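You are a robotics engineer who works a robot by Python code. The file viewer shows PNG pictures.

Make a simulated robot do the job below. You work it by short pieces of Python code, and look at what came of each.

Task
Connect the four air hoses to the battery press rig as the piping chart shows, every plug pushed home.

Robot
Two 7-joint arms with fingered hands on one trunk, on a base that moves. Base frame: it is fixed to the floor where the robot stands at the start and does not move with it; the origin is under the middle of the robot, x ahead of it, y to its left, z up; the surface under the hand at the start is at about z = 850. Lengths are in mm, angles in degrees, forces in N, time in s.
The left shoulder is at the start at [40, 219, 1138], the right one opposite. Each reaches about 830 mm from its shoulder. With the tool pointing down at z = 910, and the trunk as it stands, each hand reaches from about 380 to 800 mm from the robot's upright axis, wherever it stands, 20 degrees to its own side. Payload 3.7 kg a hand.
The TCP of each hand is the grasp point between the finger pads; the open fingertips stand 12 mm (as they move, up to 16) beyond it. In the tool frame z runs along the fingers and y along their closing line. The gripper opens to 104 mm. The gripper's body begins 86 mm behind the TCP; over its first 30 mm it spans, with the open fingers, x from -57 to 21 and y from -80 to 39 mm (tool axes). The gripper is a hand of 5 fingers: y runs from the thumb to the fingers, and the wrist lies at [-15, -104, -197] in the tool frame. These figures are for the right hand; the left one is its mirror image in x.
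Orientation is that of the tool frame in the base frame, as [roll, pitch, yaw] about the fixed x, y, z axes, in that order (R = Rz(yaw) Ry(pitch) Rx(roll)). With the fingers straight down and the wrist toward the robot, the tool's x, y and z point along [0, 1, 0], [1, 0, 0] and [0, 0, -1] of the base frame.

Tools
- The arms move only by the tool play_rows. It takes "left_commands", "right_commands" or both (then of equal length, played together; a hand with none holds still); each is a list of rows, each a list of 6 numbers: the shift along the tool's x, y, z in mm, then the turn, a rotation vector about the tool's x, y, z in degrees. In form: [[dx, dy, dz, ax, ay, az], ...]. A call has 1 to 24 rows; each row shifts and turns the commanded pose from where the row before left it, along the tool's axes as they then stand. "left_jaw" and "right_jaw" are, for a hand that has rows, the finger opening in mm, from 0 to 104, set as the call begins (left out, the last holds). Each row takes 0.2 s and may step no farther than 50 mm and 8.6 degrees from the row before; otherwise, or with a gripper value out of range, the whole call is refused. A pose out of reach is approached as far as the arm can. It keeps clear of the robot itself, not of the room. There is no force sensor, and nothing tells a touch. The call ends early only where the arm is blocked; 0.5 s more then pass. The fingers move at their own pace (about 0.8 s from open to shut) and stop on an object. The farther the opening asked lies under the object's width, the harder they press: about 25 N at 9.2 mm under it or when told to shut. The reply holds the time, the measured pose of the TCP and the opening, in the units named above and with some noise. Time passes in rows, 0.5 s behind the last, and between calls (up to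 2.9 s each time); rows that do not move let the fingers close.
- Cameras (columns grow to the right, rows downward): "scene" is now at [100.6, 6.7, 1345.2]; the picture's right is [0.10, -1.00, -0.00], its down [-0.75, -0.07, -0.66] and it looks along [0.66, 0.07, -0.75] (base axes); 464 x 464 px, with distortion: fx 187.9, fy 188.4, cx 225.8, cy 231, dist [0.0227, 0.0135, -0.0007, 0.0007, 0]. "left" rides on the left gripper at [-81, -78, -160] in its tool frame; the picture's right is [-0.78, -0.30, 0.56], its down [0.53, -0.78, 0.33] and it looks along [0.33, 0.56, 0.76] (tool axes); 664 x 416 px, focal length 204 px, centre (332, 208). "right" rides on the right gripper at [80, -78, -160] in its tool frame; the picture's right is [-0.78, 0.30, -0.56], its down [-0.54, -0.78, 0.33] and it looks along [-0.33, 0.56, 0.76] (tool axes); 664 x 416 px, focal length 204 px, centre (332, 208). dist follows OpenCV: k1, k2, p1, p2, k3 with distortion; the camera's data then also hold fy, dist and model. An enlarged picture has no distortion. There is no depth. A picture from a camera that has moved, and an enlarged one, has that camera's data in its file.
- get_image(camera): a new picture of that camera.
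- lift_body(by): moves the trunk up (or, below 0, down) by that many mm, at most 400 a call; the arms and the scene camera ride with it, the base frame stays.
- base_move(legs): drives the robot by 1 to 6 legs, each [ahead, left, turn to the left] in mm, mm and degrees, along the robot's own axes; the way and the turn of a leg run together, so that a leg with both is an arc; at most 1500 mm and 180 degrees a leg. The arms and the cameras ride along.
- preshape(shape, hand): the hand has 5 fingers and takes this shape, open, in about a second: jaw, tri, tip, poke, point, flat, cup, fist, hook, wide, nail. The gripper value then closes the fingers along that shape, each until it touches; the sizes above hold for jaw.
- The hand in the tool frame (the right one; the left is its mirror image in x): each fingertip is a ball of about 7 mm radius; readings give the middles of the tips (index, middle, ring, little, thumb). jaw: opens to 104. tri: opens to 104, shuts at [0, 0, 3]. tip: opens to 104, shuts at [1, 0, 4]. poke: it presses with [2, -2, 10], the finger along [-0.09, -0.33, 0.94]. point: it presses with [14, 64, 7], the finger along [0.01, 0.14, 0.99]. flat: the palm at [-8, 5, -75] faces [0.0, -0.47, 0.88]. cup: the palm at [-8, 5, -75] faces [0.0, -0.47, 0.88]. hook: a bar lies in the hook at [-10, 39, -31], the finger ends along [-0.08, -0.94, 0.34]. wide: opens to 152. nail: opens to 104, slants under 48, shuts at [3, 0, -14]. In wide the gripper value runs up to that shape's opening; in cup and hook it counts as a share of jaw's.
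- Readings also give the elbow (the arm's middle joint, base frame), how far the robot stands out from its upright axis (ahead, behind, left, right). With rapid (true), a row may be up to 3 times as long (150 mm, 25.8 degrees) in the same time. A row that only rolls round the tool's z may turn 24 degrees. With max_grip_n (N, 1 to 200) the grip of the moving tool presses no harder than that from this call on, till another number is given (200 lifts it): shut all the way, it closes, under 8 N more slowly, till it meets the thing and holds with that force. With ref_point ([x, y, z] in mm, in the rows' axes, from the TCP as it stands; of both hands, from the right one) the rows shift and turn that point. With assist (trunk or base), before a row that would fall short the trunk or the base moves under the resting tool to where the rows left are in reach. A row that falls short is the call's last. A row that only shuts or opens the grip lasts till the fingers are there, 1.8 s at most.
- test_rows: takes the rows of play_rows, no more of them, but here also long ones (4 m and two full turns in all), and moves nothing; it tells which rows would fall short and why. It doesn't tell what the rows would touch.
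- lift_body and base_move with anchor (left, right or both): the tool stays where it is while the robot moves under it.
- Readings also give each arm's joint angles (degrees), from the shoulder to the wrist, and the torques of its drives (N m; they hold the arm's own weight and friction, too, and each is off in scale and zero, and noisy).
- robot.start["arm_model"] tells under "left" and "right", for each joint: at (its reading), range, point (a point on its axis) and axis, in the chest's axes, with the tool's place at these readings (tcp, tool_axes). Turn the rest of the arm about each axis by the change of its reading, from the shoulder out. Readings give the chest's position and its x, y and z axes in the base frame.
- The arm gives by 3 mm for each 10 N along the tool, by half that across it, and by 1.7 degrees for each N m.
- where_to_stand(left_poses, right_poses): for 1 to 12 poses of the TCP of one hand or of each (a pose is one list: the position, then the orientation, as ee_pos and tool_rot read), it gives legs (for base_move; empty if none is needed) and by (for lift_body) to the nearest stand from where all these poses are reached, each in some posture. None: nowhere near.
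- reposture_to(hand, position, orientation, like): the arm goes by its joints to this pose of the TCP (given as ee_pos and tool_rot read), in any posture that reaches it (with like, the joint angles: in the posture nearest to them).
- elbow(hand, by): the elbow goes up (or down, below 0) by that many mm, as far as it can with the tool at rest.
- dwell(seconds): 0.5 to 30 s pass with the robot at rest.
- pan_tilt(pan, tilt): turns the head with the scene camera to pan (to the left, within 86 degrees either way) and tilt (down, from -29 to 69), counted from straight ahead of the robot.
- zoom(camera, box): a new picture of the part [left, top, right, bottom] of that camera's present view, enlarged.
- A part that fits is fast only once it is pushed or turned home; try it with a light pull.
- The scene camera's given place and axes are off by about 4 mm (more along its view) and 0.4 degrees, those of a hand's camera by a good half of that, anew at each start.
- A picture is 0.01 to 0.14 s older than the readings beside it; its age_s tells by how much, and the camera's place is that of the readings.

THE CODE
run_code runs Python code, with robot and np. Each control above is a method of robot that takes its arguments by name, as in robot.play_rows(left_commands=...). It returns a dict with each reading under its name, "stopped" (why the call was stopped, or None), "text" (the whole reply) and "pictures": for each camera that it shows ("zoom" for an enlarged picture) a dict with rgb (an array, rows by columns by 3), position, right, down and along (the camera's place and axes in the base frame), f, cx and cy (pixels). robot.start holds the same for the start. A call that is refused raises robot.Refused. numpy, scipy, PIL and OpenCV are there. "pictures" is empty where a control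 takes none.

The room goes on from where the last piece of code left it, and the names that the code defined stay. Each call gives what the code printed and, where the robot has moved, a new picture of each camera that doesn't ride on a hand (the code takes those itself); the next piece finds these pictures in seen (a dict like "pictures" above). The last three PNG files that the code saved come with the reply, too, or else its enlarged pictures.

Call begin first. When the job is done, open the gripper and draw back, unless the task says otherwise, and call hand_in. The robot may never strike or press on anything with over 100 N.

Request:
begin()

```text
The code runs in /workdir/runs/start0.
time_s: 0.0
left_ee_pos: [501.3, 132.6, 1138.5]
left_tool_rot: [180.0, 0.0, 90.0]
left_grip_width: 103.7
left_shape: jaw
left_fingertips: [[-6.2, 58.1, 2.4], [11.4, 58.5, 3.9], [28.6, 60.0, -0.5], [43.0, 56.9, -19.2], [0.8, -58.9, 2.7]]
left_joint angles: [89.0, 28.9, -48.4, 102.6, 59.6, -114.2, 54.7]
left_joint torques: [13.9, 0.24, 3.51, -1.28, -0.6, 0.35, 0.06]
left_elbow: [324.4, 358.2, 1146.5]
right_ee_pos: [390.6, -272.1, 1145.3]
right_tool_rot: [-180.0, 0.0, 89.9]
right_grip_width: 103.8
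right_shape: jaw
right_fingertips: [[6.2, 58.2, 2.6], [-11.4, 58.8, 3.5], [-28.2, 59.1, -0.3], [-43.3, 56.7, -19.0], [-0.4, -58.3, 1.8]]
right_joint angles: [-1.1, 124.0, 29.8, 123.3, 106.1, -65.4, 49.2]
right_joint torques: [3.85, 9.5, 5.34, -4.6, -0.41, 0.44, -0.02]
right_elbow: [60.8, -477.1, 1322.8]
trunk travel left (down, up): [-375.0, 96.0]
robot x, y, heading: [2.2, 3.4, -0.4]
stands out: [577.0, 360.0, 434.0, 557.0]
chest position: [2.1, -1.0, 1136.4]
chest axes: [[1.0, 0.0, -0.0014], [0.0, 1.0, 0.0007], [0.0014, -0.0007, 1.0]]
head pan, tilt: [5.6, 48.7]
at 0 s; pictures: scene
```

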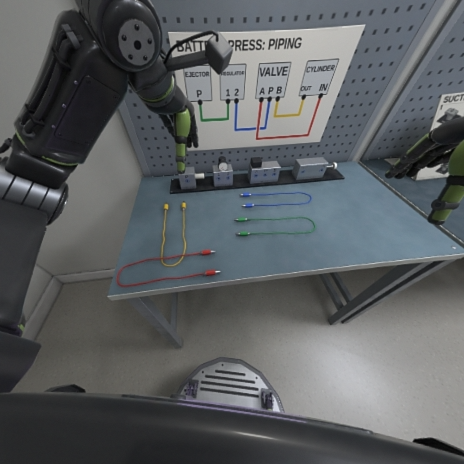

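```python
from PIL import Image
import json
def save(p,name):
    Image.fromarray(np.asarray(p['rgb']).astype(np.uint8)).save(name)
print(robot.start.keys())
print(robot.start['arm_model'])
r=robot.zoom(camera='scene',box=[160,10,370,160]); print(r['text']); z1=r['pictures']['zoom']; save(z1,'a.png')
r=robot.zoom(camera='scene',box=[160,130,360,230]); z2=r['pictures']['zoom']; save(z2,'b.png')
r=robot.zoom(camera='scene',box=[105,170,335,305]); z3=r['pictures']['zoom']; save(z3,'c.png')
for z in (z1,z2,z3): print({k:(v if k!='rgb' else v.shape) for k,v in z.items()})
print({k:(v if k!='rgb' else v.shape) for k,v in robot.start['pictures']['scene'].items()})
```

```text
dict_keys(['stopped', 'text', 'time_s', 'left_ee_pos', 'left_tool_rot', 'left_grip_width', 'left_shape', 'left_fingertips', 'left_joint angles', 'left_joint torques', 'left_elbow', 'right_ee_pos', 'right_tool_rot', 'right_grip_width', 'right_shape', 'right_fingertips', 'right_joint angles', 'right_joint torques', 'right_elbow', 'trunk travel left (down, up)', 'robot x, y, heading', 'stands out', 'chest position', 'chest axes', 'head pan, tilt', 'pictures', 'arm_model'])
{'left': {'at': [89.01, 28.89, -48.42, 102.59, 59.64, -114.21, 54.75], 'range': [[-66.0, 170.0], [-23.0, 147.0], [-147.0, 147.0], [2.0, 144.0], [-164.0, 164.0], [-115.0, 115.0], [-172.0, 172.0]], 'point': [[38.4, 151.5, 0.5], [38.4, 220.0, 0.5], [121.7, 266.0, -0.9], [323.5, 360.1, 9.1], [358.3, 297.0, 72.2], [392.6, 148.9, 200.7], [425.8, 148.8, 156.9]], 'axis': [[0.0, -1.0, 0.0007], [0.0158, 0.0007, 0.9999], [-0.8754, -0.4832, 0.0142], [0.3087, -0.5816, -0.7526], [-0.1722, 0.744, -0.6456], [-0.6511, -0.5778, -0.4922], [-0.6035, 0.0009, 0.7974]], 'slides': [False, False, False, False, False, False, False], 'tcp': [497.5, 133.6, 3.7], 'tool_axes':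 [[0.0, 1.0, -0.0011], [1.0, 0.0, 0.0021], [0.0021, -0.0011, -1.0]]}, 'right': {'at': [-1.05, 123.97, 29.84, 123.27, 106.08, -65.36, 49.21], 'range': [[-66.0, 170.0], [-23.0, 147.0], [-147.0, 147.0], [2.0, 144.0], [-164.0, 164.0], [-115.0, 115.0], [-172.0, 172.0]], 'point': [[38.4, -149.8, 0.8], [38.4, -218.3, 0.8], [39.3, -297.2, 54.0], [58.9, -475.7, 186.2], [136.6, -422.1, 202.3], [281.1, -285.2, 207.4], [314.3, -285.3, 163.6]], 'axis': [[0.0, -1.0, 0.0007], [-0.9999, 0.0, 0.017], [0.0095, -0.8289, 0.5593], [-0.4853, 0.4852, 0.7273], [0.7258, 0.6874, 0.0256], [0.6029, -0.6536, 0.4576], [0.6038, -0.0012, -0.7972]], 'slides': [False, False, False, False, False, False, False], 'tcp': [386.1, -270.4, 10.4], 'tool_axes': [[0.001, 1.0, -0.0007], [1.0, -0.001, 0.0025], [0.0025, -0.0007, -1.0]]}}
2.25 times; it has an f, cx and cy of its own
{'position': array([ 100.6,    6.7, 1345.2]), 'right': array([ 9.760e-02, -9.952e-01, -9.000e-04]), 'down': array([-0.7482, -0.0728, -0.6594]), 'along': array([ 0.6562,  0.065 , -0.7518]), 'f': 422.9, 'cx': 147.1, 'cy': 507.4, 'age_s': 0.027, 'rgb': (464, 464, 3)}
{'position': array([ 100.6,    6.7, 1345.2]), 'right': array([ 9.760e-02, -9.952e-01, -9.000e-04]), 'down': array([-0.7482, -0.0728, -0.6594]), 'along': array([ 0.6562,  0.065 , -0.7518]), 'f': 440.9, 'cx': 154.0, 'cy': 350.0, 'age_s': 0.027, 'rgb': (464, 464, 3)}
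{'position': array([ 100.6,    6.7, 1345.2]), 'right': array([ 9.760e-02, -9.952e-01, -9.000e-04]), 'down': array([-0.7482, -0.0728, -0.6594]), 'along': array([ 0.6562,  0.065 , -0.7518]), 'f': 382.8, 'cx': 243.7, 'cy': 218.8, 'age_s': 0.027, 'rgb': (464, 464, 3)}
{'position': array([ 100.6,    6.7, 1345.2]), 'right': array([ 9.760e-02, -9.952e-01, -9.000e-04]), 'down': array([-0.7482, -0.0728, -0.6594]), 'along': array([ 0.6562,  0.065 , -0.7518]), 'f': 187.9, 'cx': 225.8, 'cy': 231.0, 'fy': 188.4, 'dist': array([ 0.0227,  0.0135, -0.0007,  0.0007,  0.    ]), 'model': 'radial', 'age_s': 0.027, 'rgb': (464, 464, 3)}
at 0 s; pictures: a.png, b.png, c.png
```

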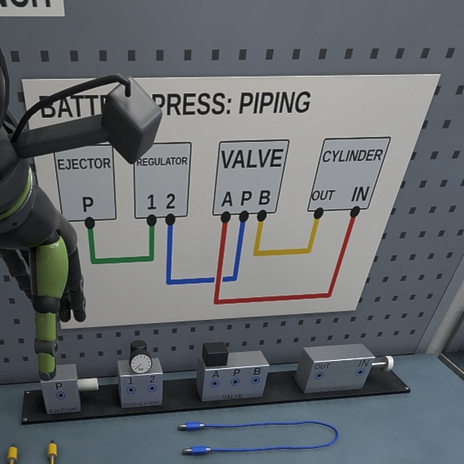

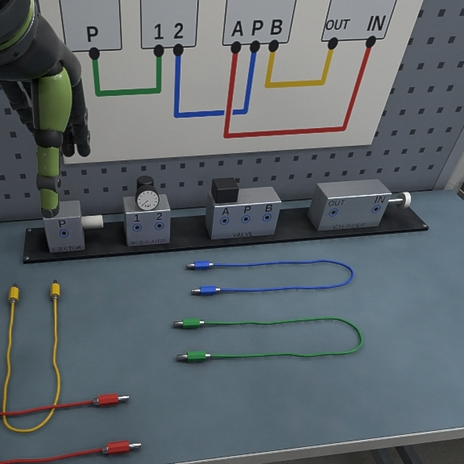

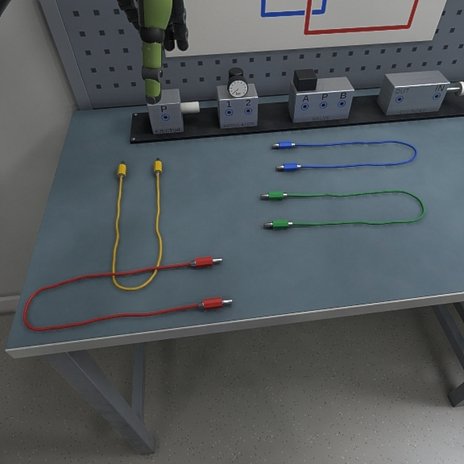

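```python
import cv2
from scipy.spatial.transform import Rotation as Rot
np.set_printoptions(precision=2,suppress=True,linewidth=160)
def zoom(cam,box):
    return robot.zoom(camera=cam,box=[int(round(b)) for b in box])['pictures']['zoom']
def img(cam):
    return robot.get_image(camera=cam)['pictures'][cam]
def big(p,s=2):
    return cv2.resize(np.asarray(p['rgb']),None,fx=s,fy=s,interpolation=cv2.INTER_CUBIC)
def sv(a,name): Image.fromarray(a.astype(np.uint8)).save(name)
za=zoom('scene',[168,140,248,220]); zb=zoom('scene',[238,135,318,215]); zc=zoom('scene',[275,130,355,210])
sv(np.hstack([big(za,1.5),big(zb,1.5),big(zc,1.5)]),'a.png')
L=img('left');Rr=img('right')
sv(big(L),'b.png');sv(big(Rr),'c.png')
for z in (za,L,Rr): print({k:(v if k!='rgb' else v.shape) for k,v in z.items()})
```

```text
{'position': array([ 100.6,    6.7, 1345.2]), 'right': array([ 0.1, -1. , -0. ]), 'down': array([-0.75, -0.07, -0.66]), 'along': array([ 0.66,  0.07, -0.75]), 'f': 1091.8, 'cx': 335.2, 'cy': 525.5, 'age_s': 0.027, 'rgb': (464, 464, 3)}
{'position': array([ 422.1,   50.9, 1298.1]), 'right': array([-0.3 , -0.78, -0.56]), 'down': array([-0.78,  0.54, -0.33]), 'along': array([ 0.56,  0.33, -0.76]), 'f': 203.6, 'cx': 332.0, 'cy': 208.0, 'age_s': 0.03, 'rgb': (416, 664, 3)}
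{'position': array([ 312.7, -191.8, 1306. ]), 'right': array([ 0.3 , -0.78,  0.56]), 'down': array([-0.78, -0.53, -0.33]), 'along': array([ 0.56, -0.33, -0.76]), 'f': 203.6, 'cx': 332.0, 'cy': 208.0, 'age_s': 0.029, 'rgb': (416, 664, 3)}
at 0 s; pictures: b.png, c.png
```

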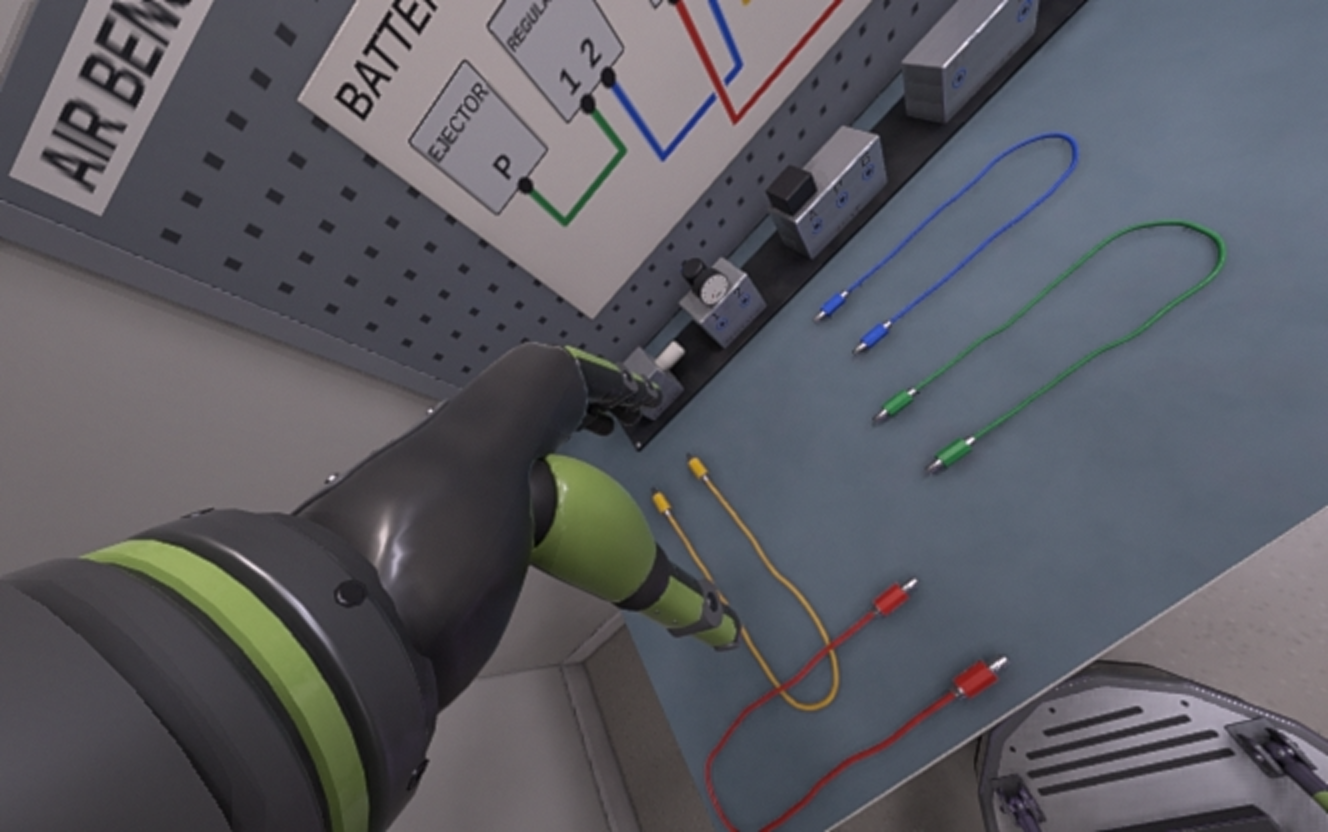

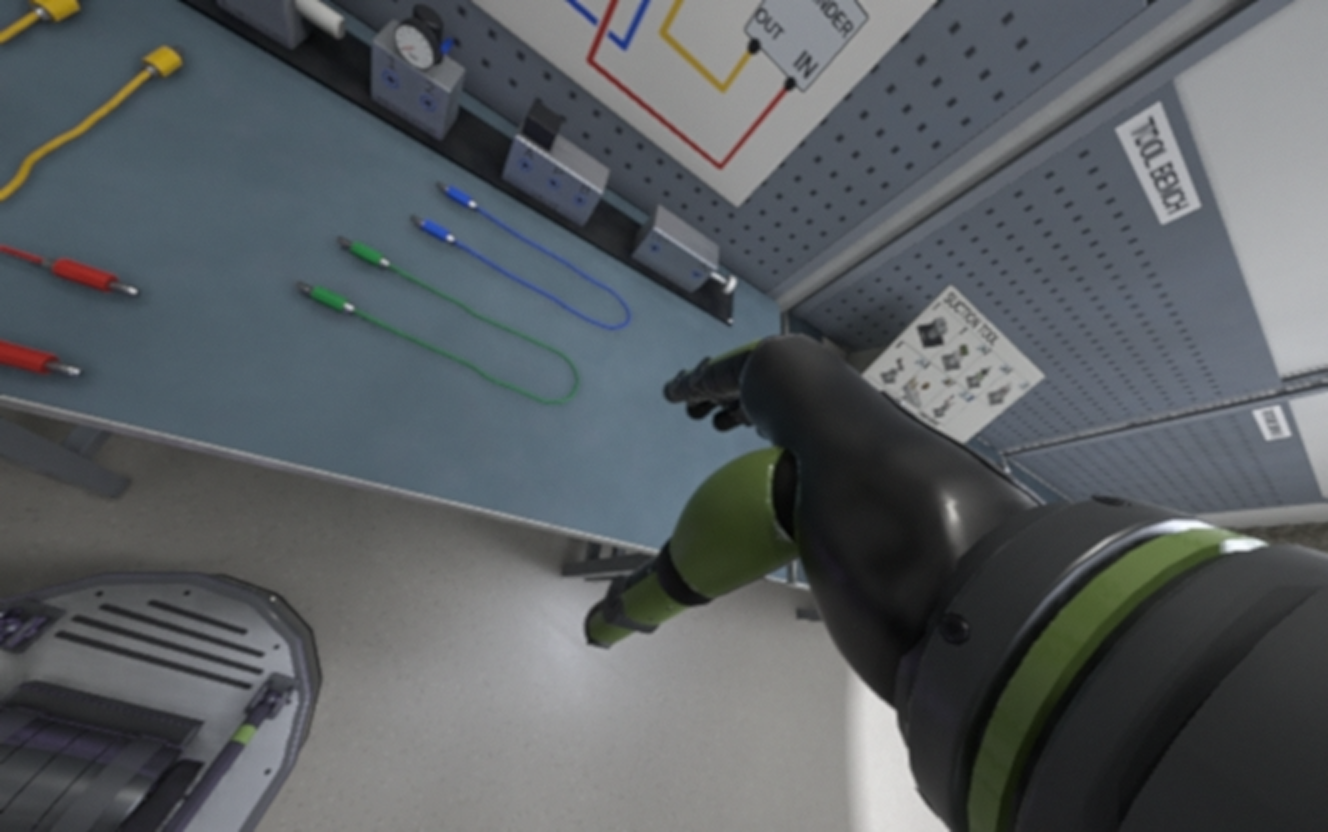

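View /workdir/runs/start0/a.png

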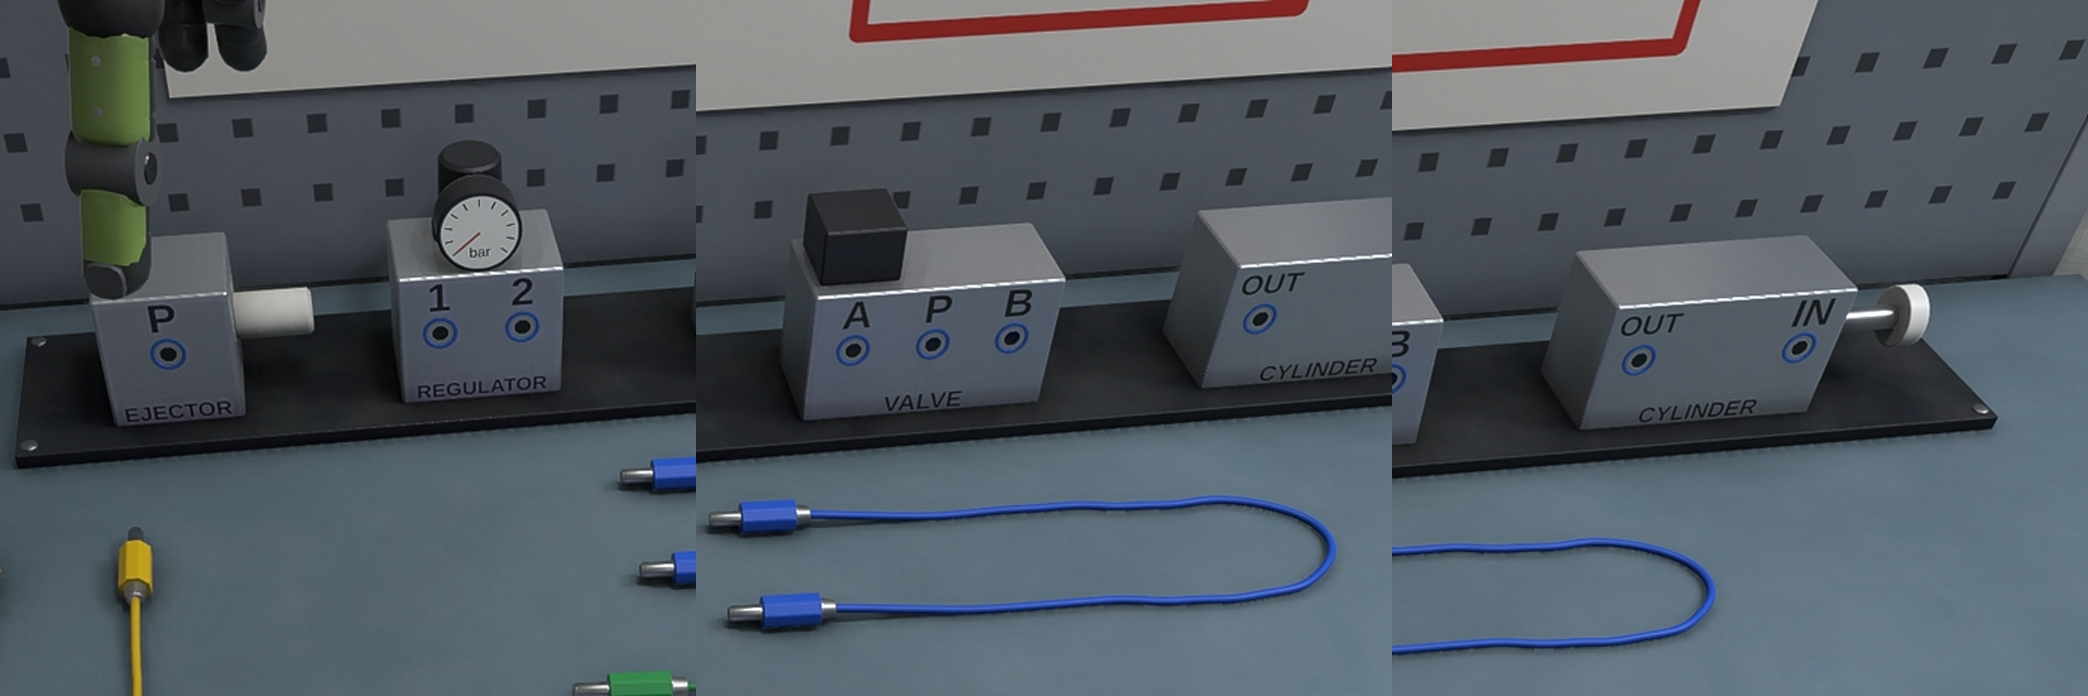

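```python
def ray(p,u,v):
    d=np.array(p['along'])+np.array(p['right'])*(u-p['cx'])/p['f']+np.array(p['down'])*(v-p['cy'])/p.get('fy',p['f'])
    if 'dist' in p:
        K=np.array([[p['f'],0,p['cx']],[0,p['fy'],p['cy']],[0,0,1]])
        n=cv2.undistortPoints(np.array([[[u,v]]],float),K,np.array(p['dist']))[0,0]
        d=np.array(p['along'])+np.array(p['right'])*n[0]+np.array(p['down'])*n[1]
    return np.array(p['position'],float),d/np.linalg.norm(d)
def proj(p,X):
    d=np.array(X,float)-p['position']; z=d@p['along']; x=d@p['right']/z; y=d@p['down']/z
    if 'dist' in p:
        k1,k2,p1,p2,k3=p['dist']; r2=x*x+y*y; k=1+k1*r2+k2*r2*r2
        x,y=x*k+2*p1*x*y+p2*(r2+2*x*x), y*k+p1*(r2+2*y*y)+2*p2*x*y
    return np.array([p['cx']+p['f']*x,p['cy']+p.get('fy',p['f'])*y])
def onz(p,u,v,z):
    o,d=ray(p,u,v); return o+d*(z-o[2])/d[2]
def tri(*obs):
    A=np.zeros((3,3));b=np.zeros(3)
    rs=[ray(*o) for o in obs]
    for o,d in rs:
        M=np.eye(3)-np.outer(d,d);A+=M;b+=M@o
    X=np.linalg.solve(A,b)
    return X,np.array([np.linalg.norm(np.cross(X-o,d)) for o,d in rs])
la=zoom('left',[330,90,460,220]); lb=zoom('left',[400,130,530,260]); lc=zoom('left',[410,260,530,380])
print(la['rgb'].shape,la['f'])
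sv(big(la,1.5),'a.png');sv(big(lb,1.5),'b.png');sv(big(lc,1.5),'c.png')
print(onz(za,136/1.5,568/1.5,858))
```

```text
(416, 664, 3) 651.4
[640.75 225.48 858.  ]
at 0 s; pictures: a.png, b.png, c.png
```

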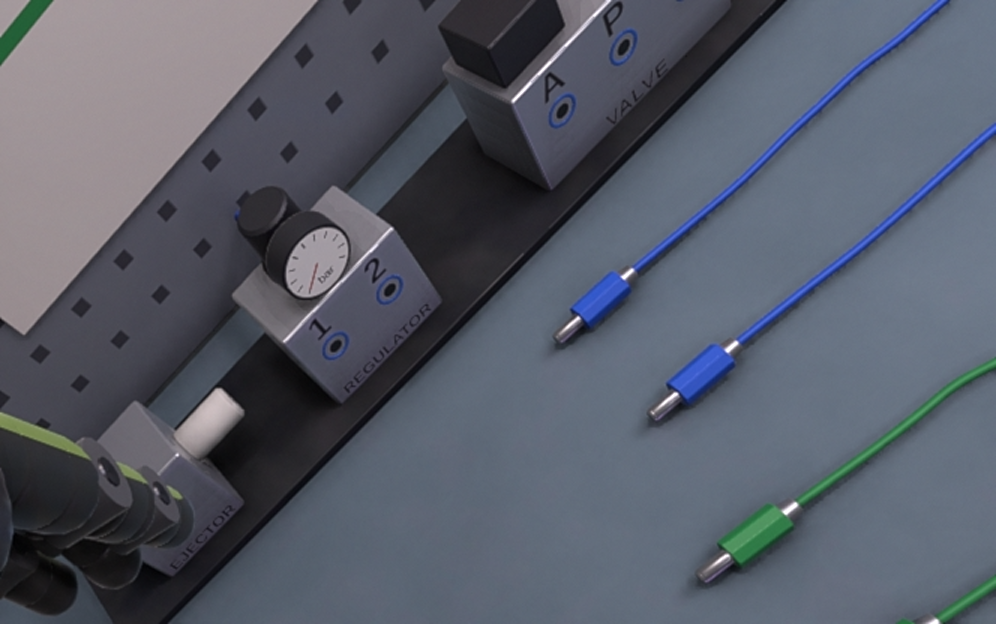

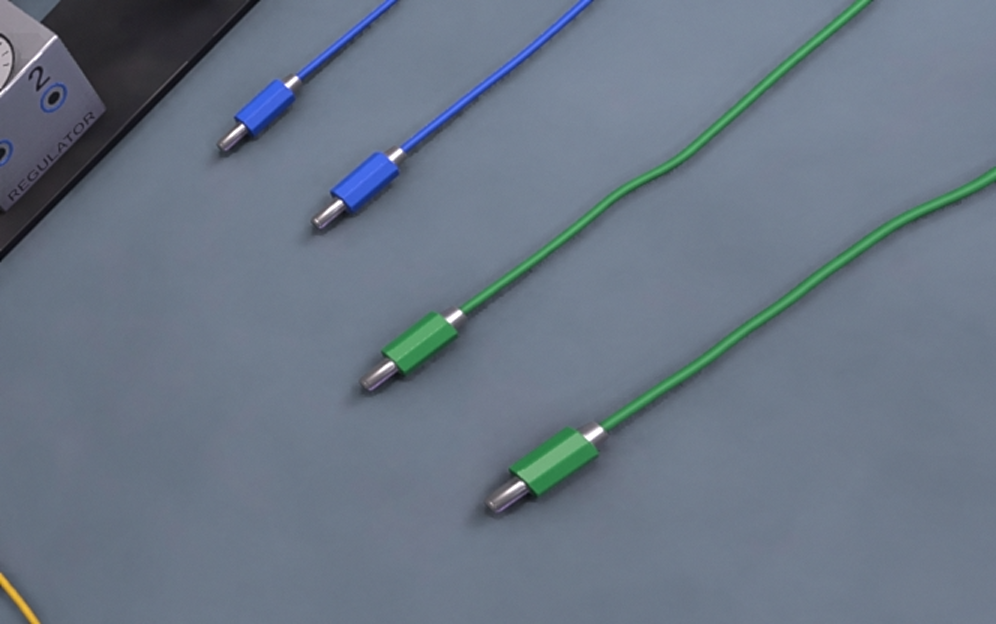

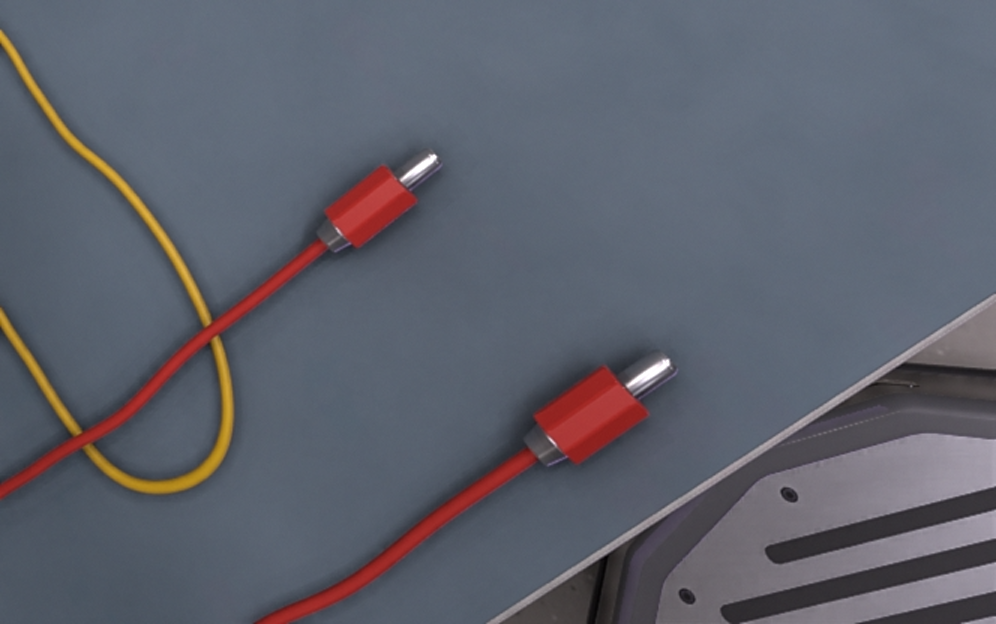

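```python
def P(p,u,v,s=1.5): return (p,(u+.5)/s-.5,(v+.5)/s-.5)
print('R1',tri(P(za,440,333),P(la,335,346)))
print('R2',tri(P(za,522,326),P(la,389,289)))
print('VA',tri(P(zb,852-696,350),P(la,562,110)))
print('VP',tri(P(zb,932-696,344),P(la,623,47)))
print('blue1 tip',tri(P(zb,709-696,520),P(la,557,340)))
print('blue1 body',tri(P(zb,767-696,517),P(la,601,300)))
print('blue1 tail',tri(P(zb,810-696,514),P(la,635,271)))
print('blue2 tip',tri(P(zb,728-696,614),P(la,652,417)))
print('blue2 body',tri(P(zb,791-696,611),P(la,701,375)))
print('blue2 tail',tri(P(zb,835-696,608),P(la,738,344)))
S=robot.start['pictures']['scene']
for n,(u,v) in dict(y1=(166,207),y2=(184,205),r1=(206,252),r2=(210,273),g1=(243,220),g2=(244,235),b1=(247,194),b2=(250,205),tl=(108,296),tr=(460,255),bl=(143,177),br=(360,161)).items():
    print(n,onz(S,u,v,858))
for n,o in dict(EP=P(za,168,354),R1=P(za,440,333),R2=P(za,522,326),VA=P(zb,852-696,350),VP=P(zb,932-696,344),VB=P(zb,1011-696,338),OUT=P(zc,1639-1392,360),IN=P(zc,1799-1392,348)).items():
    print(n,onz(*o,900))
```

```text
R1 (array([787.  , 105.27, 891.85]), array([0.02, 0.02]))
R2 (array([796.47,  65.89, 892.12]), array([0.13, 0.13]))
VA (array([822.92, -51.68, 892.91]), array([0.26, 0.26]))
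VP (array([832.29, -90.9 , 892.65]), array([0.02, 0.02]))
blue1 tip (array([735.91,  12.31, 851.27]), array([0.06, 0.06]))
blue1 body (array([741.15, -15.33, 851.09]), array([0.11, 0.11]))
blue1 tail (array([742.65, -35.48, 853.16]), array([0.11, 0.11]))
blue2 tip (array([668.08,   0.32, 852.01]), array([0.11, 0.11]))
blue2 body (array([673.64, -27.6 , 851.19]), array([0.31, 0.31]))
blue2 tail (array([676.4 , -47.33, 852.24]), array([0.28, 0.28]))
y1 [626.05 291.41 858.  ]
y2 [644.44 225.05 858.  ]
r1 [432.72 102.2  858.  ]
r2 [361.56  78.5  858.  ]
g1 [584.65  -8.19 858.  ]
g2 [513.93 -14.23 858.  ]
b1 [737.43 -18.96 858.  ]
b2 [669.48 -32.33 858.  ]
tl [270.72 334.29 858.  ]
tr [ 498.6  -644.85  858.  ]
bl [814.58 457.23 858.  ]
br [1047.49 -567.65  858.  ]
EP [745.03 228.98 900.  ]
R1 [774.66 103.49 900.  ]
R2 [784.33  64.98 900.  ]
VA [811.38 -50.52 900.  ]
VP [820.38 -89.3  900.  ]
VB [ 829.42 -127.91  900.  ]
OUT [ 858.66 -251.87  900.  ]
IN [ 877.45 -332.78  900.  ]
at 0 s; pictures: none, as the robot has not moved
```

```python
ST=dict(robot.start)
def upd(r):
    for k,v in r.items():
        if k not in('pictures',): ST[k]=v
    if r.get('stopped'): print('STOPPED:',r['stopped'])
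    return r
def pose(h):
    return np.array(ST[h+'_ee_pos'],float),Rot.from_euler('xyz',ST[h+'_tool_rot'],degrees=True).as_matrix()
def rows_between(p0,R0,p1,R1,step=30,astep=7,n=None):
    rv=Rot.from_matrix(R0.T@R1).as_rotvec()
    if n is None: n=int(max(1,np.ceil(np.linalg.norm(p1-p0)/step),np.ceil(np.degrees(np.linalg.norm(rv))/astep)))
    rows=[];R=R0.copy();dR=Rot.from_rotvec(rv/n).as_matrix()
    for i in range(n):
        rows.append([float(x) for x in list(R.T@((p1-p0)/n))+list(np.degrees(rv/n))]);R=R@dR
    return rows
def play(h,rows,jaw=None,**kw):
    r=None
    for i in range(0,len(rows),24):
        a={h+'_commands':rows[i:i+24]}
        if jaw is not None: a[h+'_jaw']=float(jaw)
        r=upd(robot.play_rows(**a,**kw))
        if r.get('stopped'): break
    return r
def jaw(h,w,n=1,**kw): return play(h,[[0]*6]*n,jaw=w,**kw)
def show(h):
    print(h,'t',ST['time_s'],'pos',ST[h+'_ee_pos'],'rot',ST[h+'_tool_rot'],'w',ST[h+'_grip_width'],'\n  q',ST[h+'_joint angles'],'elb',ST[h+'_elbow'],'\n  tq',ST[h+'_joint torques'])
for sh in ['tri','nail','tip']:
    r=upd(robot.preshape(shape=sh,hand='right'))
    for w in [40,28,16]:
        r=jaw('right',w)
        print(sh,w,ST['right_grip_width'],ST['right_fingertips'])
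    p=zoom('right',[230,120,480,370]); 
    globals()['im_'+sh]=p['rgb']
print(r['text'])
sv(np.vstack([im_tri,im_nail,im_tip]),'a.png')
```

```text
tri 40 40.3 [[9.3, 27.4, 3.4], [-8.5, 26.5, 4.0], [-24.8, -6.7, -54.9], [-36.4, -8.2, -61.6], [0.3, -28.0, 2.7]]
tri 28 26.7 [[8.4, 20.1, 4.1], [-8.9, 19.7, 3.7], [-24.6, -6.6, -55.9], [-37.6, -8.2, -62.7], [-0.1, -19.9, 2.1]]
tri 16 17.6 [[8.2, 13.4, 2.5], [-8.2, 14.9, 3.8], [-25.0, -7.3, -55.0], [-37.3, -7.3, -62.6], [0.3, -14.1, 1.9]]
nail 40 40.6 [[1.7, 27.3, -13.8], [-8.3, -3.4, -46.9], [-25.6, -7.0, -56.0], [-35.9, -8.1, -62.3], [1.7, -27.4, -15.2]]
nail 28 28.1 [[1.4, 20.7, -13.6], [-8.3, -3.4, -46.9], [-24.4, -7.6, -54.8], [-36.5, -7.6, -60.4], [1.8, -21.8, -14.2]]
nail 16 15.3 [[3.7, 15.2, -13.2], [-8.3, -3.4, -46.9], [-24.4, -7.6, -54.8], [-36.3, -7.7, -61.8], [2.0, -14.3, -14.9]]
tip 40 40.8 [[-0.1, 26.8, 3.1], [-8.3, -3.4, -46.9], [-24.4, -7.6, -54.8], [-35.8, -7.9, -62.7], [-0.5, -28.2, 3.2]]
tip 28 25.5 [[0.2, 21.8, 4.0], [-8.3, -3.4, -46.9], [-24.4, -7.6, -54.8], [-35.8, -8.9, -61.0], [0.1, -22.4, 3.3]]
tip 16 15.6 [[-0.2, 14.9, 3.8], [-8.3, -3.4, -46.9], [-25.3, -7.9, -55.9], [-35.9, -8.3, -62.6], [0.7, -16.1, 3.2]]
time_s: 15.4
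left_ee_pos: [501.3, 132.6, 1138.5]
left_tool_rot: [-179.9, -0.1, 90.0]
left_grip_width: 103.7
left_shape: jaw
left_fingertips: [[-6.2, 58.1, 2.4], [11.4, 58.5, 3.9], [28.6, 60.0, -0.5], [43.0, 56.9, -19.2], [0.8, -58.9, 2.7]]
left_joint angles: [89.0, 28.9, -48.4, 102.5, 59.7, -114.2, 54.7]
left_joint torques: [14.14, -0.18, 4.14, -0.81, -0.62, 0.41, 0.05]
left_elbow: [324.4, 358.2, 1146.5]
right_ee_pos: [388.3, -271.9, 1147.0]
right_tool_rot: [-179.9, -0.1, 89.9]
right_grip_width: 15.6
right_shape: tip
right_fingertips: [[-0.2, 14.9, 3.8], [-8.3, -3.4, -46.9], [-25.3, -7.9, -55.9], [-35.9, -8.3, -62.6], [0.7, -16.1, 3.2]]
right_joint angles: [-1.0, 124.1, 30.0, 123.3, 106.3, -65.4, 49.3]
right_joint torques: [3.97, 9.76, 5.18, -4.56, -0.38, 0.4, -0.01]
right_elbow: [61.1, -476.5, 1322.2]
right joints allow a turn about the tool's z of: [100.0, -160.0]
trunk travel left (down, up): [-375.0, 96.0]
robot x, y, heading: [2.2, 3.4, -0.4]
stands out: [577.0, 360.0, 434.0, 556.0]
chest position: [2.1, -1.0, 1136.4]
chest axes: [[1.0, 0.0, -0.0014], [0.0, 1.0, 0.0007], [0.0014, -0.0007, 1.0]]
head pan, tilt: [5.6, 48.7]
at 15 s; pictures: scene, a.png
```

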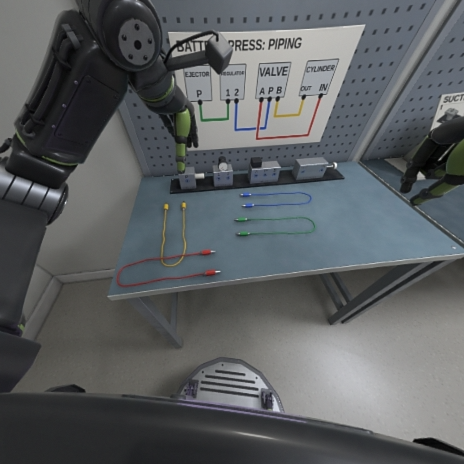

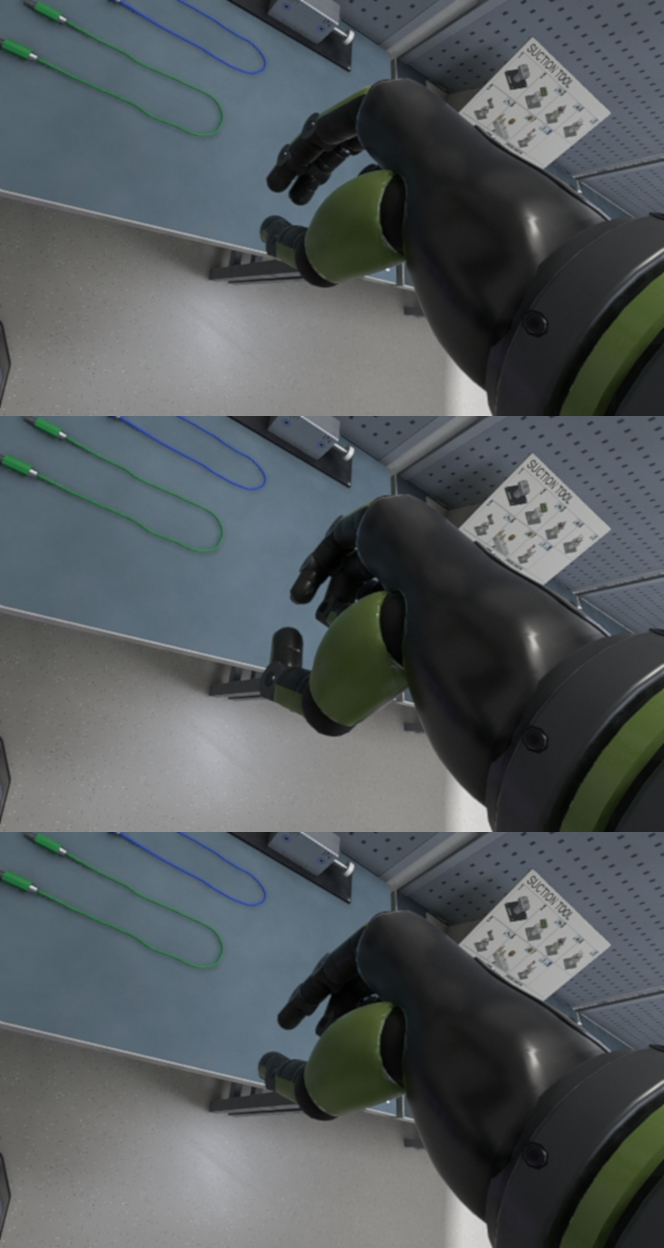

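```python
ims=[]
views={}
for pan,tilt in [(-60,45),(60,45),(0,69),(5,45)]:
    r=upd(robot.pan_tilt(pan=pan,tilt=tilt)); p=r['pictures']['scene'] if r['pictures'] else img('scene')
    views[(pan,tilt)]=p; ims.append(big(p,1.5))
sv(np.vstack([np.hstack(ims[:2]),np.hstack(ims[2:])]),'a.png')
```

```text
at 22 s; pictures: scene, a.png
```

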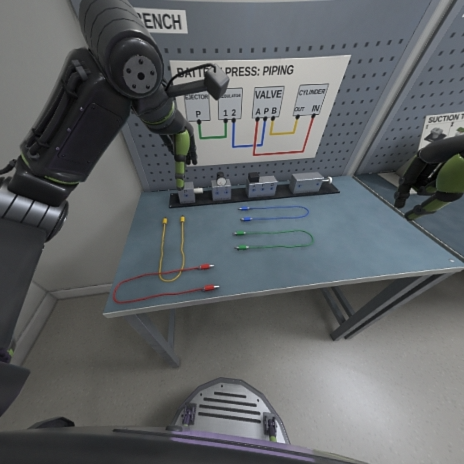

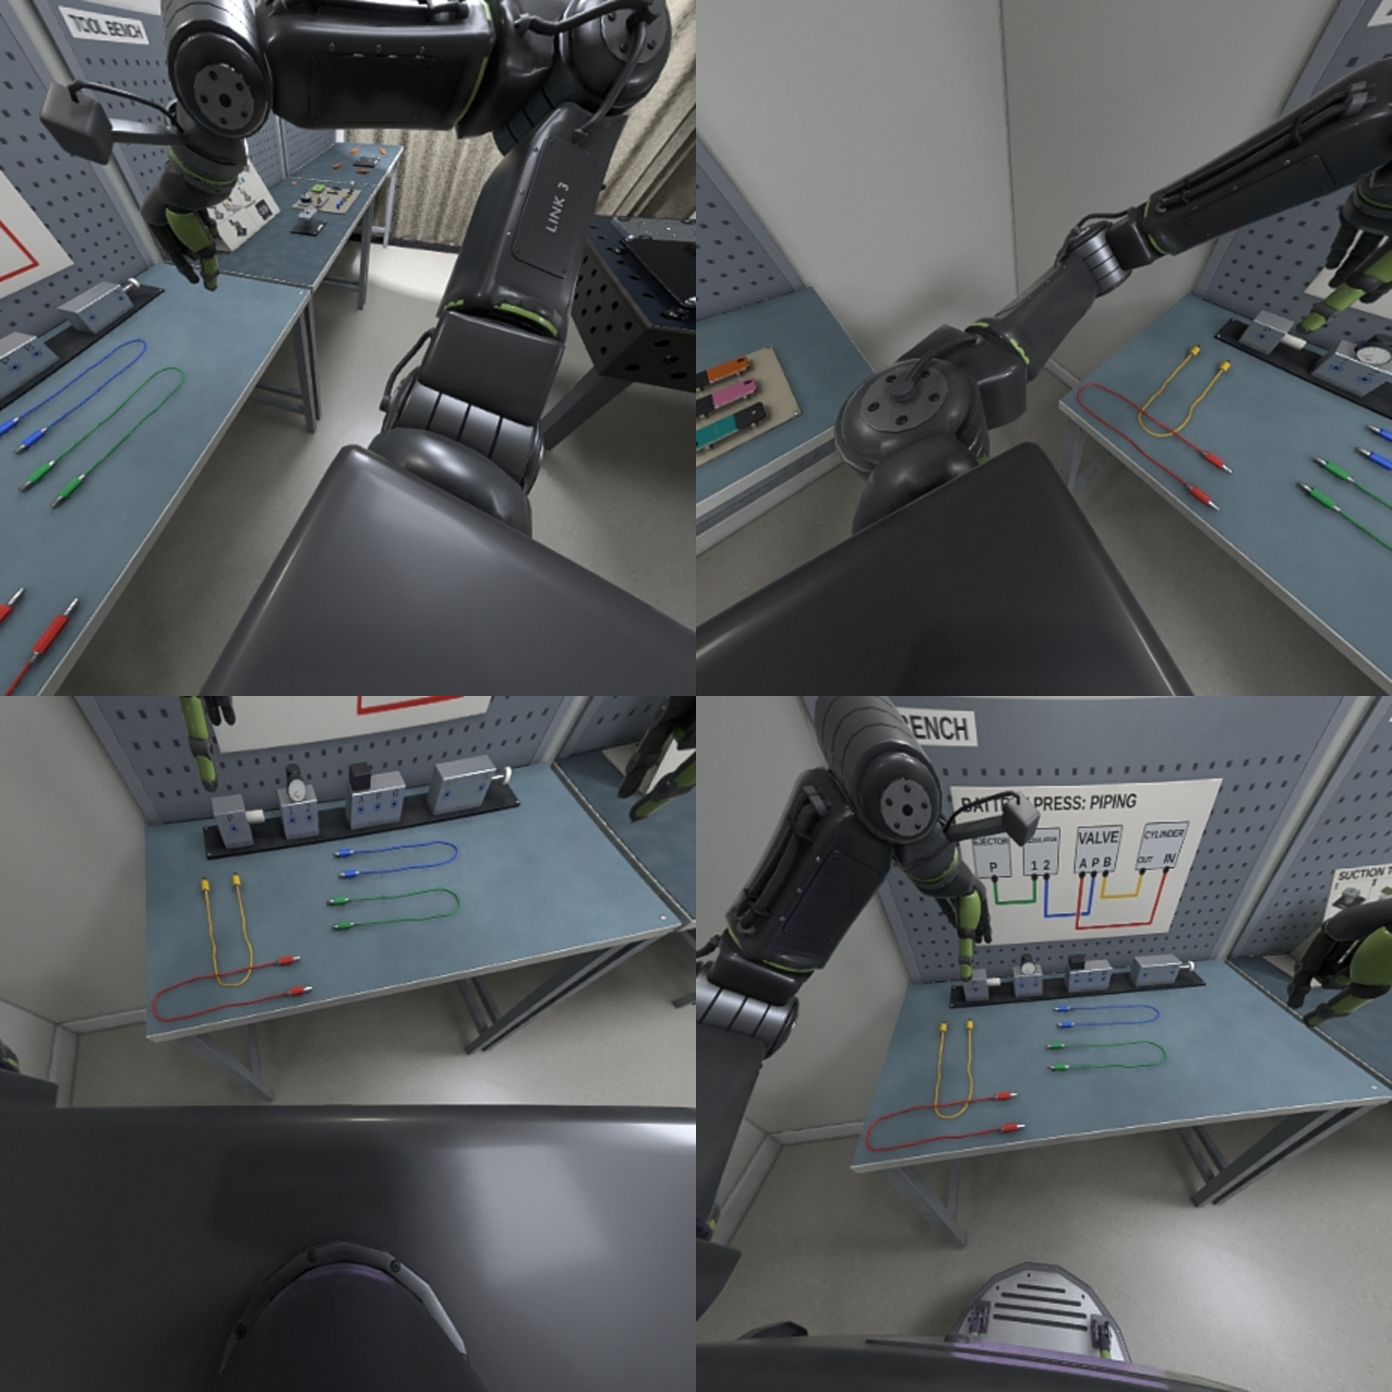

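```python
th=np.radians(13.4); N=np.array([np.cos(th),np.sin(th),0]); Lf=np.array([-np.sin(th),np.cos(th),0]); Z=np.array([0,0,1.])
def rig(X): return np.array([X@N,X@Lf,X[2]])
def unrig(n,l,z): return n*N+l*Lf+z*Z
v=views[(5,45)]
print('legL',rig(onz(*P(v,965-696,1243-696),0)),'legR',rig(onz(*P(v,1200-696,1203-696),0)))
print('table FL',rig(onz(*P(v,852-696,1166-696),844)),'BL',rig(onz(*P(v,908-696,985-696),844)),'BR',rig(onz(*P(v,1222-696,962-696),844)))
print('wall foot',rig(onz(*P(za,330,275),844)),rig(onz(*P(zc,1990-1392,279),844)))
print('base front',tri(P(v,1035-696,1263-696),P(L,1090,662,2),P(Rr,300,625,2)))
print('reg top front R',rig(tri(P(za,563,267),P(la,395,229))[0]),'back R',rig(tri(P(za,548,209),P(la,333,186))[0]))
print('gauge',rig(tri(P(za,479,232),P(la,316,262))[0]),'knob',rig(tri(P(za,470,155),P(la,262,210))[0]))
print('solenoid',rig(tri(P(zb,826-696,233),P(la,491,47))[0]))
AM=robot.start['arm_model']
def fk(h,q,chest=None,cax=None):
    m=AM[h]; T=np.eye(4); pts=[]
    for i in range(7):
        a=np.array(m['axis'][i]);a/=np.linalg.norm(a);p=np.array(m['point'][i])
        pts.append(T[:3,:3]@p+T[:3,3])
        R=Rot.from_rotvec(a*np.radians(q[i]-m['at'][i])).as_matrix()
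        Ti=np.eye(4);Ti[:3,:3]=R;Ti[:3,3]=p-R@p;T=T@Ti
    tcp=T[:3,:3]@np.array(m['tcp'])+T[:3,3]; R=T[:3,:3]@np.array(m['tool_axes']).T
    c=np.array(ST['chest position']) if chest is None else chest
    C=np.array(ST['chest axes']).T if cax is None else cax
    return C@tcp+c,C@R,np.array(pts)@C.T+c
print(fk('right',ST['right_joint angles']))
r=robot.zoom(camera='right',box=[0,230,200,416]);print(r['text']); sv(big(r['pictures']['zoom'],1.5),'a.png')
sv(big(zoom('left',[460,300,664,416]),1.5),'b.png')
```

```text
legL [378.09 220.92  -0.  ] legR [ 379.32 -768.38    0.  ]
table FL [348.33 269.85 844.  ] BL [915.51 269.42 844.  ] BR [ 897.12 -788.88  844.  ]
wall foot [928.3 -31.8 844. ] [ 917.21 -737.5   844.  ]
base front (array([246.78, -54.3 , 147.52]), array([76.71, 13.05, 69.07]))
reg top front R [ 784.28 -138.96  926.17] back R [ 844.4  -140.45  922.14]
gauge [ 792.52 -100.26  942.58] knob [ 824.86 -100.36  963.57]
solenoid [ 792.89 -222.71  953.87]
(array([ 387.26, -270.9 , 1147.55]), array([[ 0.,  1.,  0.],
       [ 1., -0., -0.],
       [-0.,  0., -1.]]), array([[  40.5 , -150.8 , 1137.04],
       [  40.5 , -219.3 , 1136.99],
       [  41.34, -298.12, 1190.32],
       [  60.76, -476.38, 1322.86],
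       [ 138.35, -422.71, 1339.23],
       [ 282.73, -285.7 , 1344.8 ],
       [ 315.82, -285.81, 1300.92]]))
2.24 times; it has an f, cx and cy of its own
at 22 s; pictures: a.png, b.png
```

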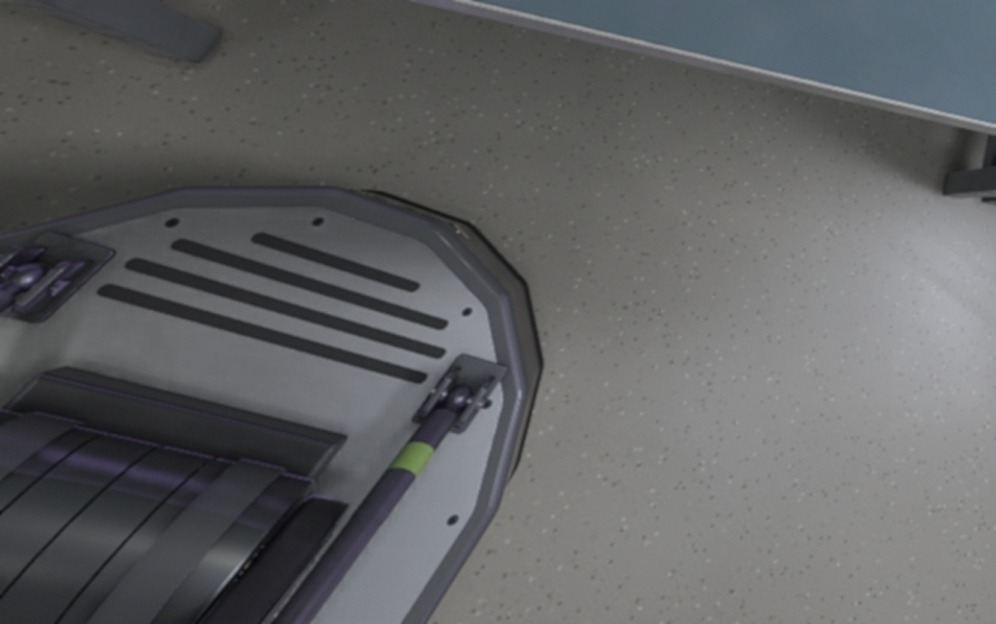

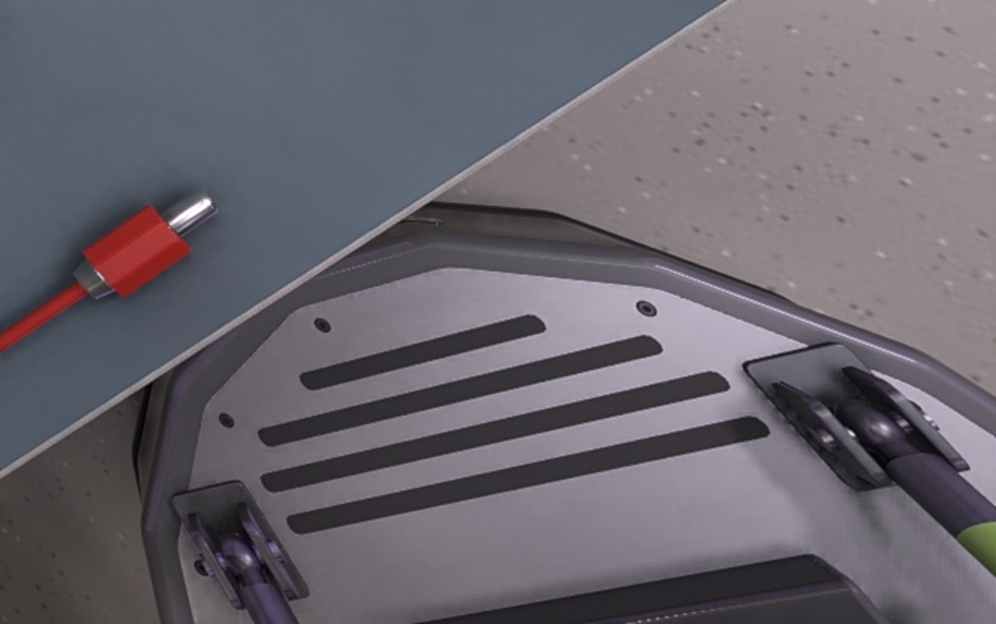

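```python
def base_to(n,l,head=13.4):
    x,y,h=ST['robot x, y, heading']; T=unrig(n,l,0); d=T[:2]-np.array([x,y]); hr=np.radians(h)
    dh=head-h
    if abs(dh)>0.7:
        upd(robot.base_move(legs=[[0,0,float(dh)]]))
        x,y,h=ST['robot x, y, heading']; d=T[:2]-np.array([x,y]); hr=np.radians(h)
    a=d@[np.cos(hr),np.sin(hr)]; b=d@[-np.sin(hr),np.cos(hr)]
    r=upd(robot.base_move(legs=[[float(a),float(b),0]]))
    x,y,h=ST['robot x, y, heading']; print('base',rig(np.array([x,y,0])),h,ST['stands out'])
    return r
base_to(0,-130)
base_to(110,-130)
upd(robot.pan_tilt(pan=0,tilt=45))
show('left');show('right');print(ST['chest position'],ST['chest axes'])
```

```text
base [  -0.01 -125.62    0.  ] 13.4 [577.0, 360.0, 433.0, 558.0]
base [ 107.99 -138.29    0.  ] 13.0 [577.0, 359.0, 434.0, 556.0]
left t 28.6 pos [593.5, 136.4, 1140.0] rot [-179.9, -0.1, 103.0] w 103.7 
  q [89.0, 28.9, -48.5, 102.5, 59.7, -114.2, 54.7] elb [369.7, 317.9, 1145.6] 
  tq [13.75, 0.31, 3.97, -1.18, -0.59, 0.31, 0.1]
right t 28.6 pos [574.8, -281.5, 1147.4] rot [-179.9, 0.0, 103.1] w 16.8 
  q [-0.9, 124.1, 30.0, 123.2, 106.4, -65.5, 49.2] elb [303.9, -553.9, 1321.9] 
  tq [3.62, 9.59, 5.18, -4.51, -0.37, 0.39, -0.01]
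[137.6, -105.5, 1137.9] [[0.9738, 0.2272, -0.0015], [-0.2272, 0.9738, 0.0007], [0.0016, -0.0004, 1.0]]
at 29 s; pictures: scene
```

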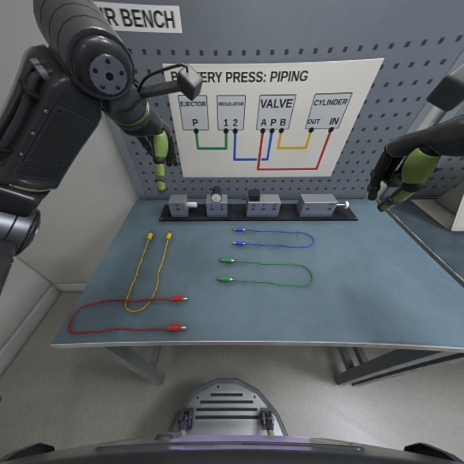

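```python
from scipy.optimize import least_squares
def Rtool(h,yaw,tilt=10,roll=0):
    # yaw: direction of the plug tip relative to rig normal (deg, + = left); tip on index side
    a=np.radians(yaw); d=np.cos(a)*N+np.sin(a)*Lf
    x=d if h=='right' else -d; z=-Z; y=np.cross(z,x); R=np.column_stack([x,y,z])
    side=np.cross(Z,d)
    R=Rot.from_rotvec(-side*np.radians(tilt)).as_matrix()@R   # wrist leans back along the hose
    R=Rot.from_rotvec(d*np.radians(roll)).as_matrix()@R
    return R
def ik(h,p,R,n=30,seed=0,q0=None,chest=None,cax=None):
    rg=np.array(AM[h]['range']); rs=np.random.RandomState(seed); out=[]
    mid=rg.mean(1); half=(rg[:,1]-rg[:,0])/2
    def f(q,w):
        t,Rq,_=fk(h,q,chest,cax)
        return np.r_[(t-p),np.degrees(Rot.from_matrix(R.T@Rq).as_rotvec())*3,w*((q-mid)/half)**3]
    for i in range(n):
        q=np.clip(q0,rg[:,0]+1,rg[:,1]-1) if (q0 is not None and i==0) else rs.uniform(rg[:,0]+5,rg[:,1]-5)
        s=least_squares(f,q,bounds=(rg[:,0],rg[:,1]),args=(2.,),max_nfev=60)
        e=np.linalg.norm(s.fun[:6])
        if e<2 and not any(np.abs(s.x-o).max()<15 for o in out): out.append(s.x)
    out.sort(key=lambda q:-np.min(half-np.abs(q-mid)))
    return out
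def rep(h,p,R,**k):
    rg=np.array(AM[h]['range'])
    for q in ik(h,p,R,**k)[:4]:
        pts=fk(h,q,k.get('chest'),k.get('cax'))[2]; print('   ',q.round(0),'margin',np.min(np.minimum(q-rg[:,0],rg[:,1]-q)).round(0),'elb',rig(pts[3]).round(0),'wr',rig(pts[5]).round(0))
print(Rtool('right',0)[:,2])
for nm,p,R in [('b1',unrig(717,-187,855),Rtool('right',87)),('g2',unrig(500,-135,855),Rtool('right',87)),('VP',unrig(772,-281,892),Rtool('right',0)),('R2',unrig(772,-120,892),Rtool('right',0)),('EP',unrig(772,50,892),Rtool('right',0))]:
    print(nm); rep('right',p,R,n=8)
```

```text
[ 0.17  0.04 -0.98]
b1
    [ 66.  22. -69.  82.  39. -70.  64.] margin 45.0 elb [ 423. -455. 1020.] wr [ 610. -231. 1047.]
    [  87.   23. -103.   82.   54.  -54.   80.] margin 44.0 elb [ 445. -462. 1119.] wr [ 610. -231. 1047.]
    [  85.   24. -100.   82. -127.   55. -101.] margin 37.0 elb [ 444. -464. 1111.] wr [ 610. -231. 1047.]
    [ 46.   7. -35.  82.  16. -81.  40.] margin 30.0 elb [ 387. -383.  933.] wr [ 610. -231. 1047.]
g2
    [ 77.  25. -97. 126.  35. -89. 110.] margin 18.0 elb [ 434. -468. 1067.] wr [ 393. -179. 1047.]
    [  91.   21. -111.  126. -140.   80.  -59.] margin 18.0 elb [ 449. -452. 1137.] wr [ 393. -179. 1047.]
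VP
    [ 84.  -6. -87.  24.  47. -97. 122.] margin 17.0 elb [ 459. -303. 1106.] wr [ 723. -177. 1084.]
    [  88.   -6. -106.   24. -112.   93.  -56.] margin 17.0 elb [ 460. -302. 1122.] wr [ 723. -177. 1084.]
    [  75.  -10.  -41.   24.   -1. -101.  112.] margin 13.0 elb [ 451. -287. 1075.] wr [ 723. -177. 1084.]
R2
EP
at 29 s; pictures: none, as the robot has not moved
```

```python
def goto(h,p,R=None,step=30,astep=7,jw=None,test=True,**kw):
    p0,R0=pose(h)
    if R is None: R=R0
    rows=rows_between(p0,R0,np.array(p,float),R,step,astep)
    if test and len(rows)<=24:
        t=robot.test_rows(**{h+'_commands':rows})['text']
        if 'short' in t and 'no row' not in t.lower() and 'none' not in t.lower()[:60]: print('TEST:',t[:600])
    r=play(h,rows,jaw=jw,**kw)
    p1,R1=pose(h)
    print(h,'at',rig(p1),'err',(p1-p).round(1),'ang',np.degrees(Rot.from_matrix(R.T@R1).magnitude()).round(1),'w',ST[h+'_grip_width'],'q',np.round(ST[h+'_joint angles']))
    return r
upd(robot.base_move(legs=[[60,0,0]])); print(ST['robot x, y, heading'],rig(np.array(ST['chest position'])))
upd(robot.preshape(shape='tri',hand='right')); jaw('right',36)
p0,R0=pose('right')
rows=rows_between(p0,R0,unrig(690,-187,960),Rtool('right',87,tilt=5))
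print(robot.test_rows(right_commands=rows)['text'])
print(rig(pose('left')[0]))
```

```text
[193.8, -91.8, 13.4] [ 169.61 -135.08 1138.2 ]
right hand would fall short: row 10, 11 (row 10: joint 1, 2 at its end (1 is at the shoulder); short by 18.0 mm and 0.0 degrees; another posture of the arm reaches the last pose; with assist the robot looks for a place from which the rows are in reach)
right fingertips at the last pose, as now bent (base frame): [[737.0, -10.0, 958.0], [739.0, -26.0, 957.0], [713.0, -53.0, 1014.0], [714.0, -65.0, 1020.0], [693.0, -25.0, 959.0]]
[ 667.4    -3.77 1139.3 ]
at 33 s; pictures: scene
```

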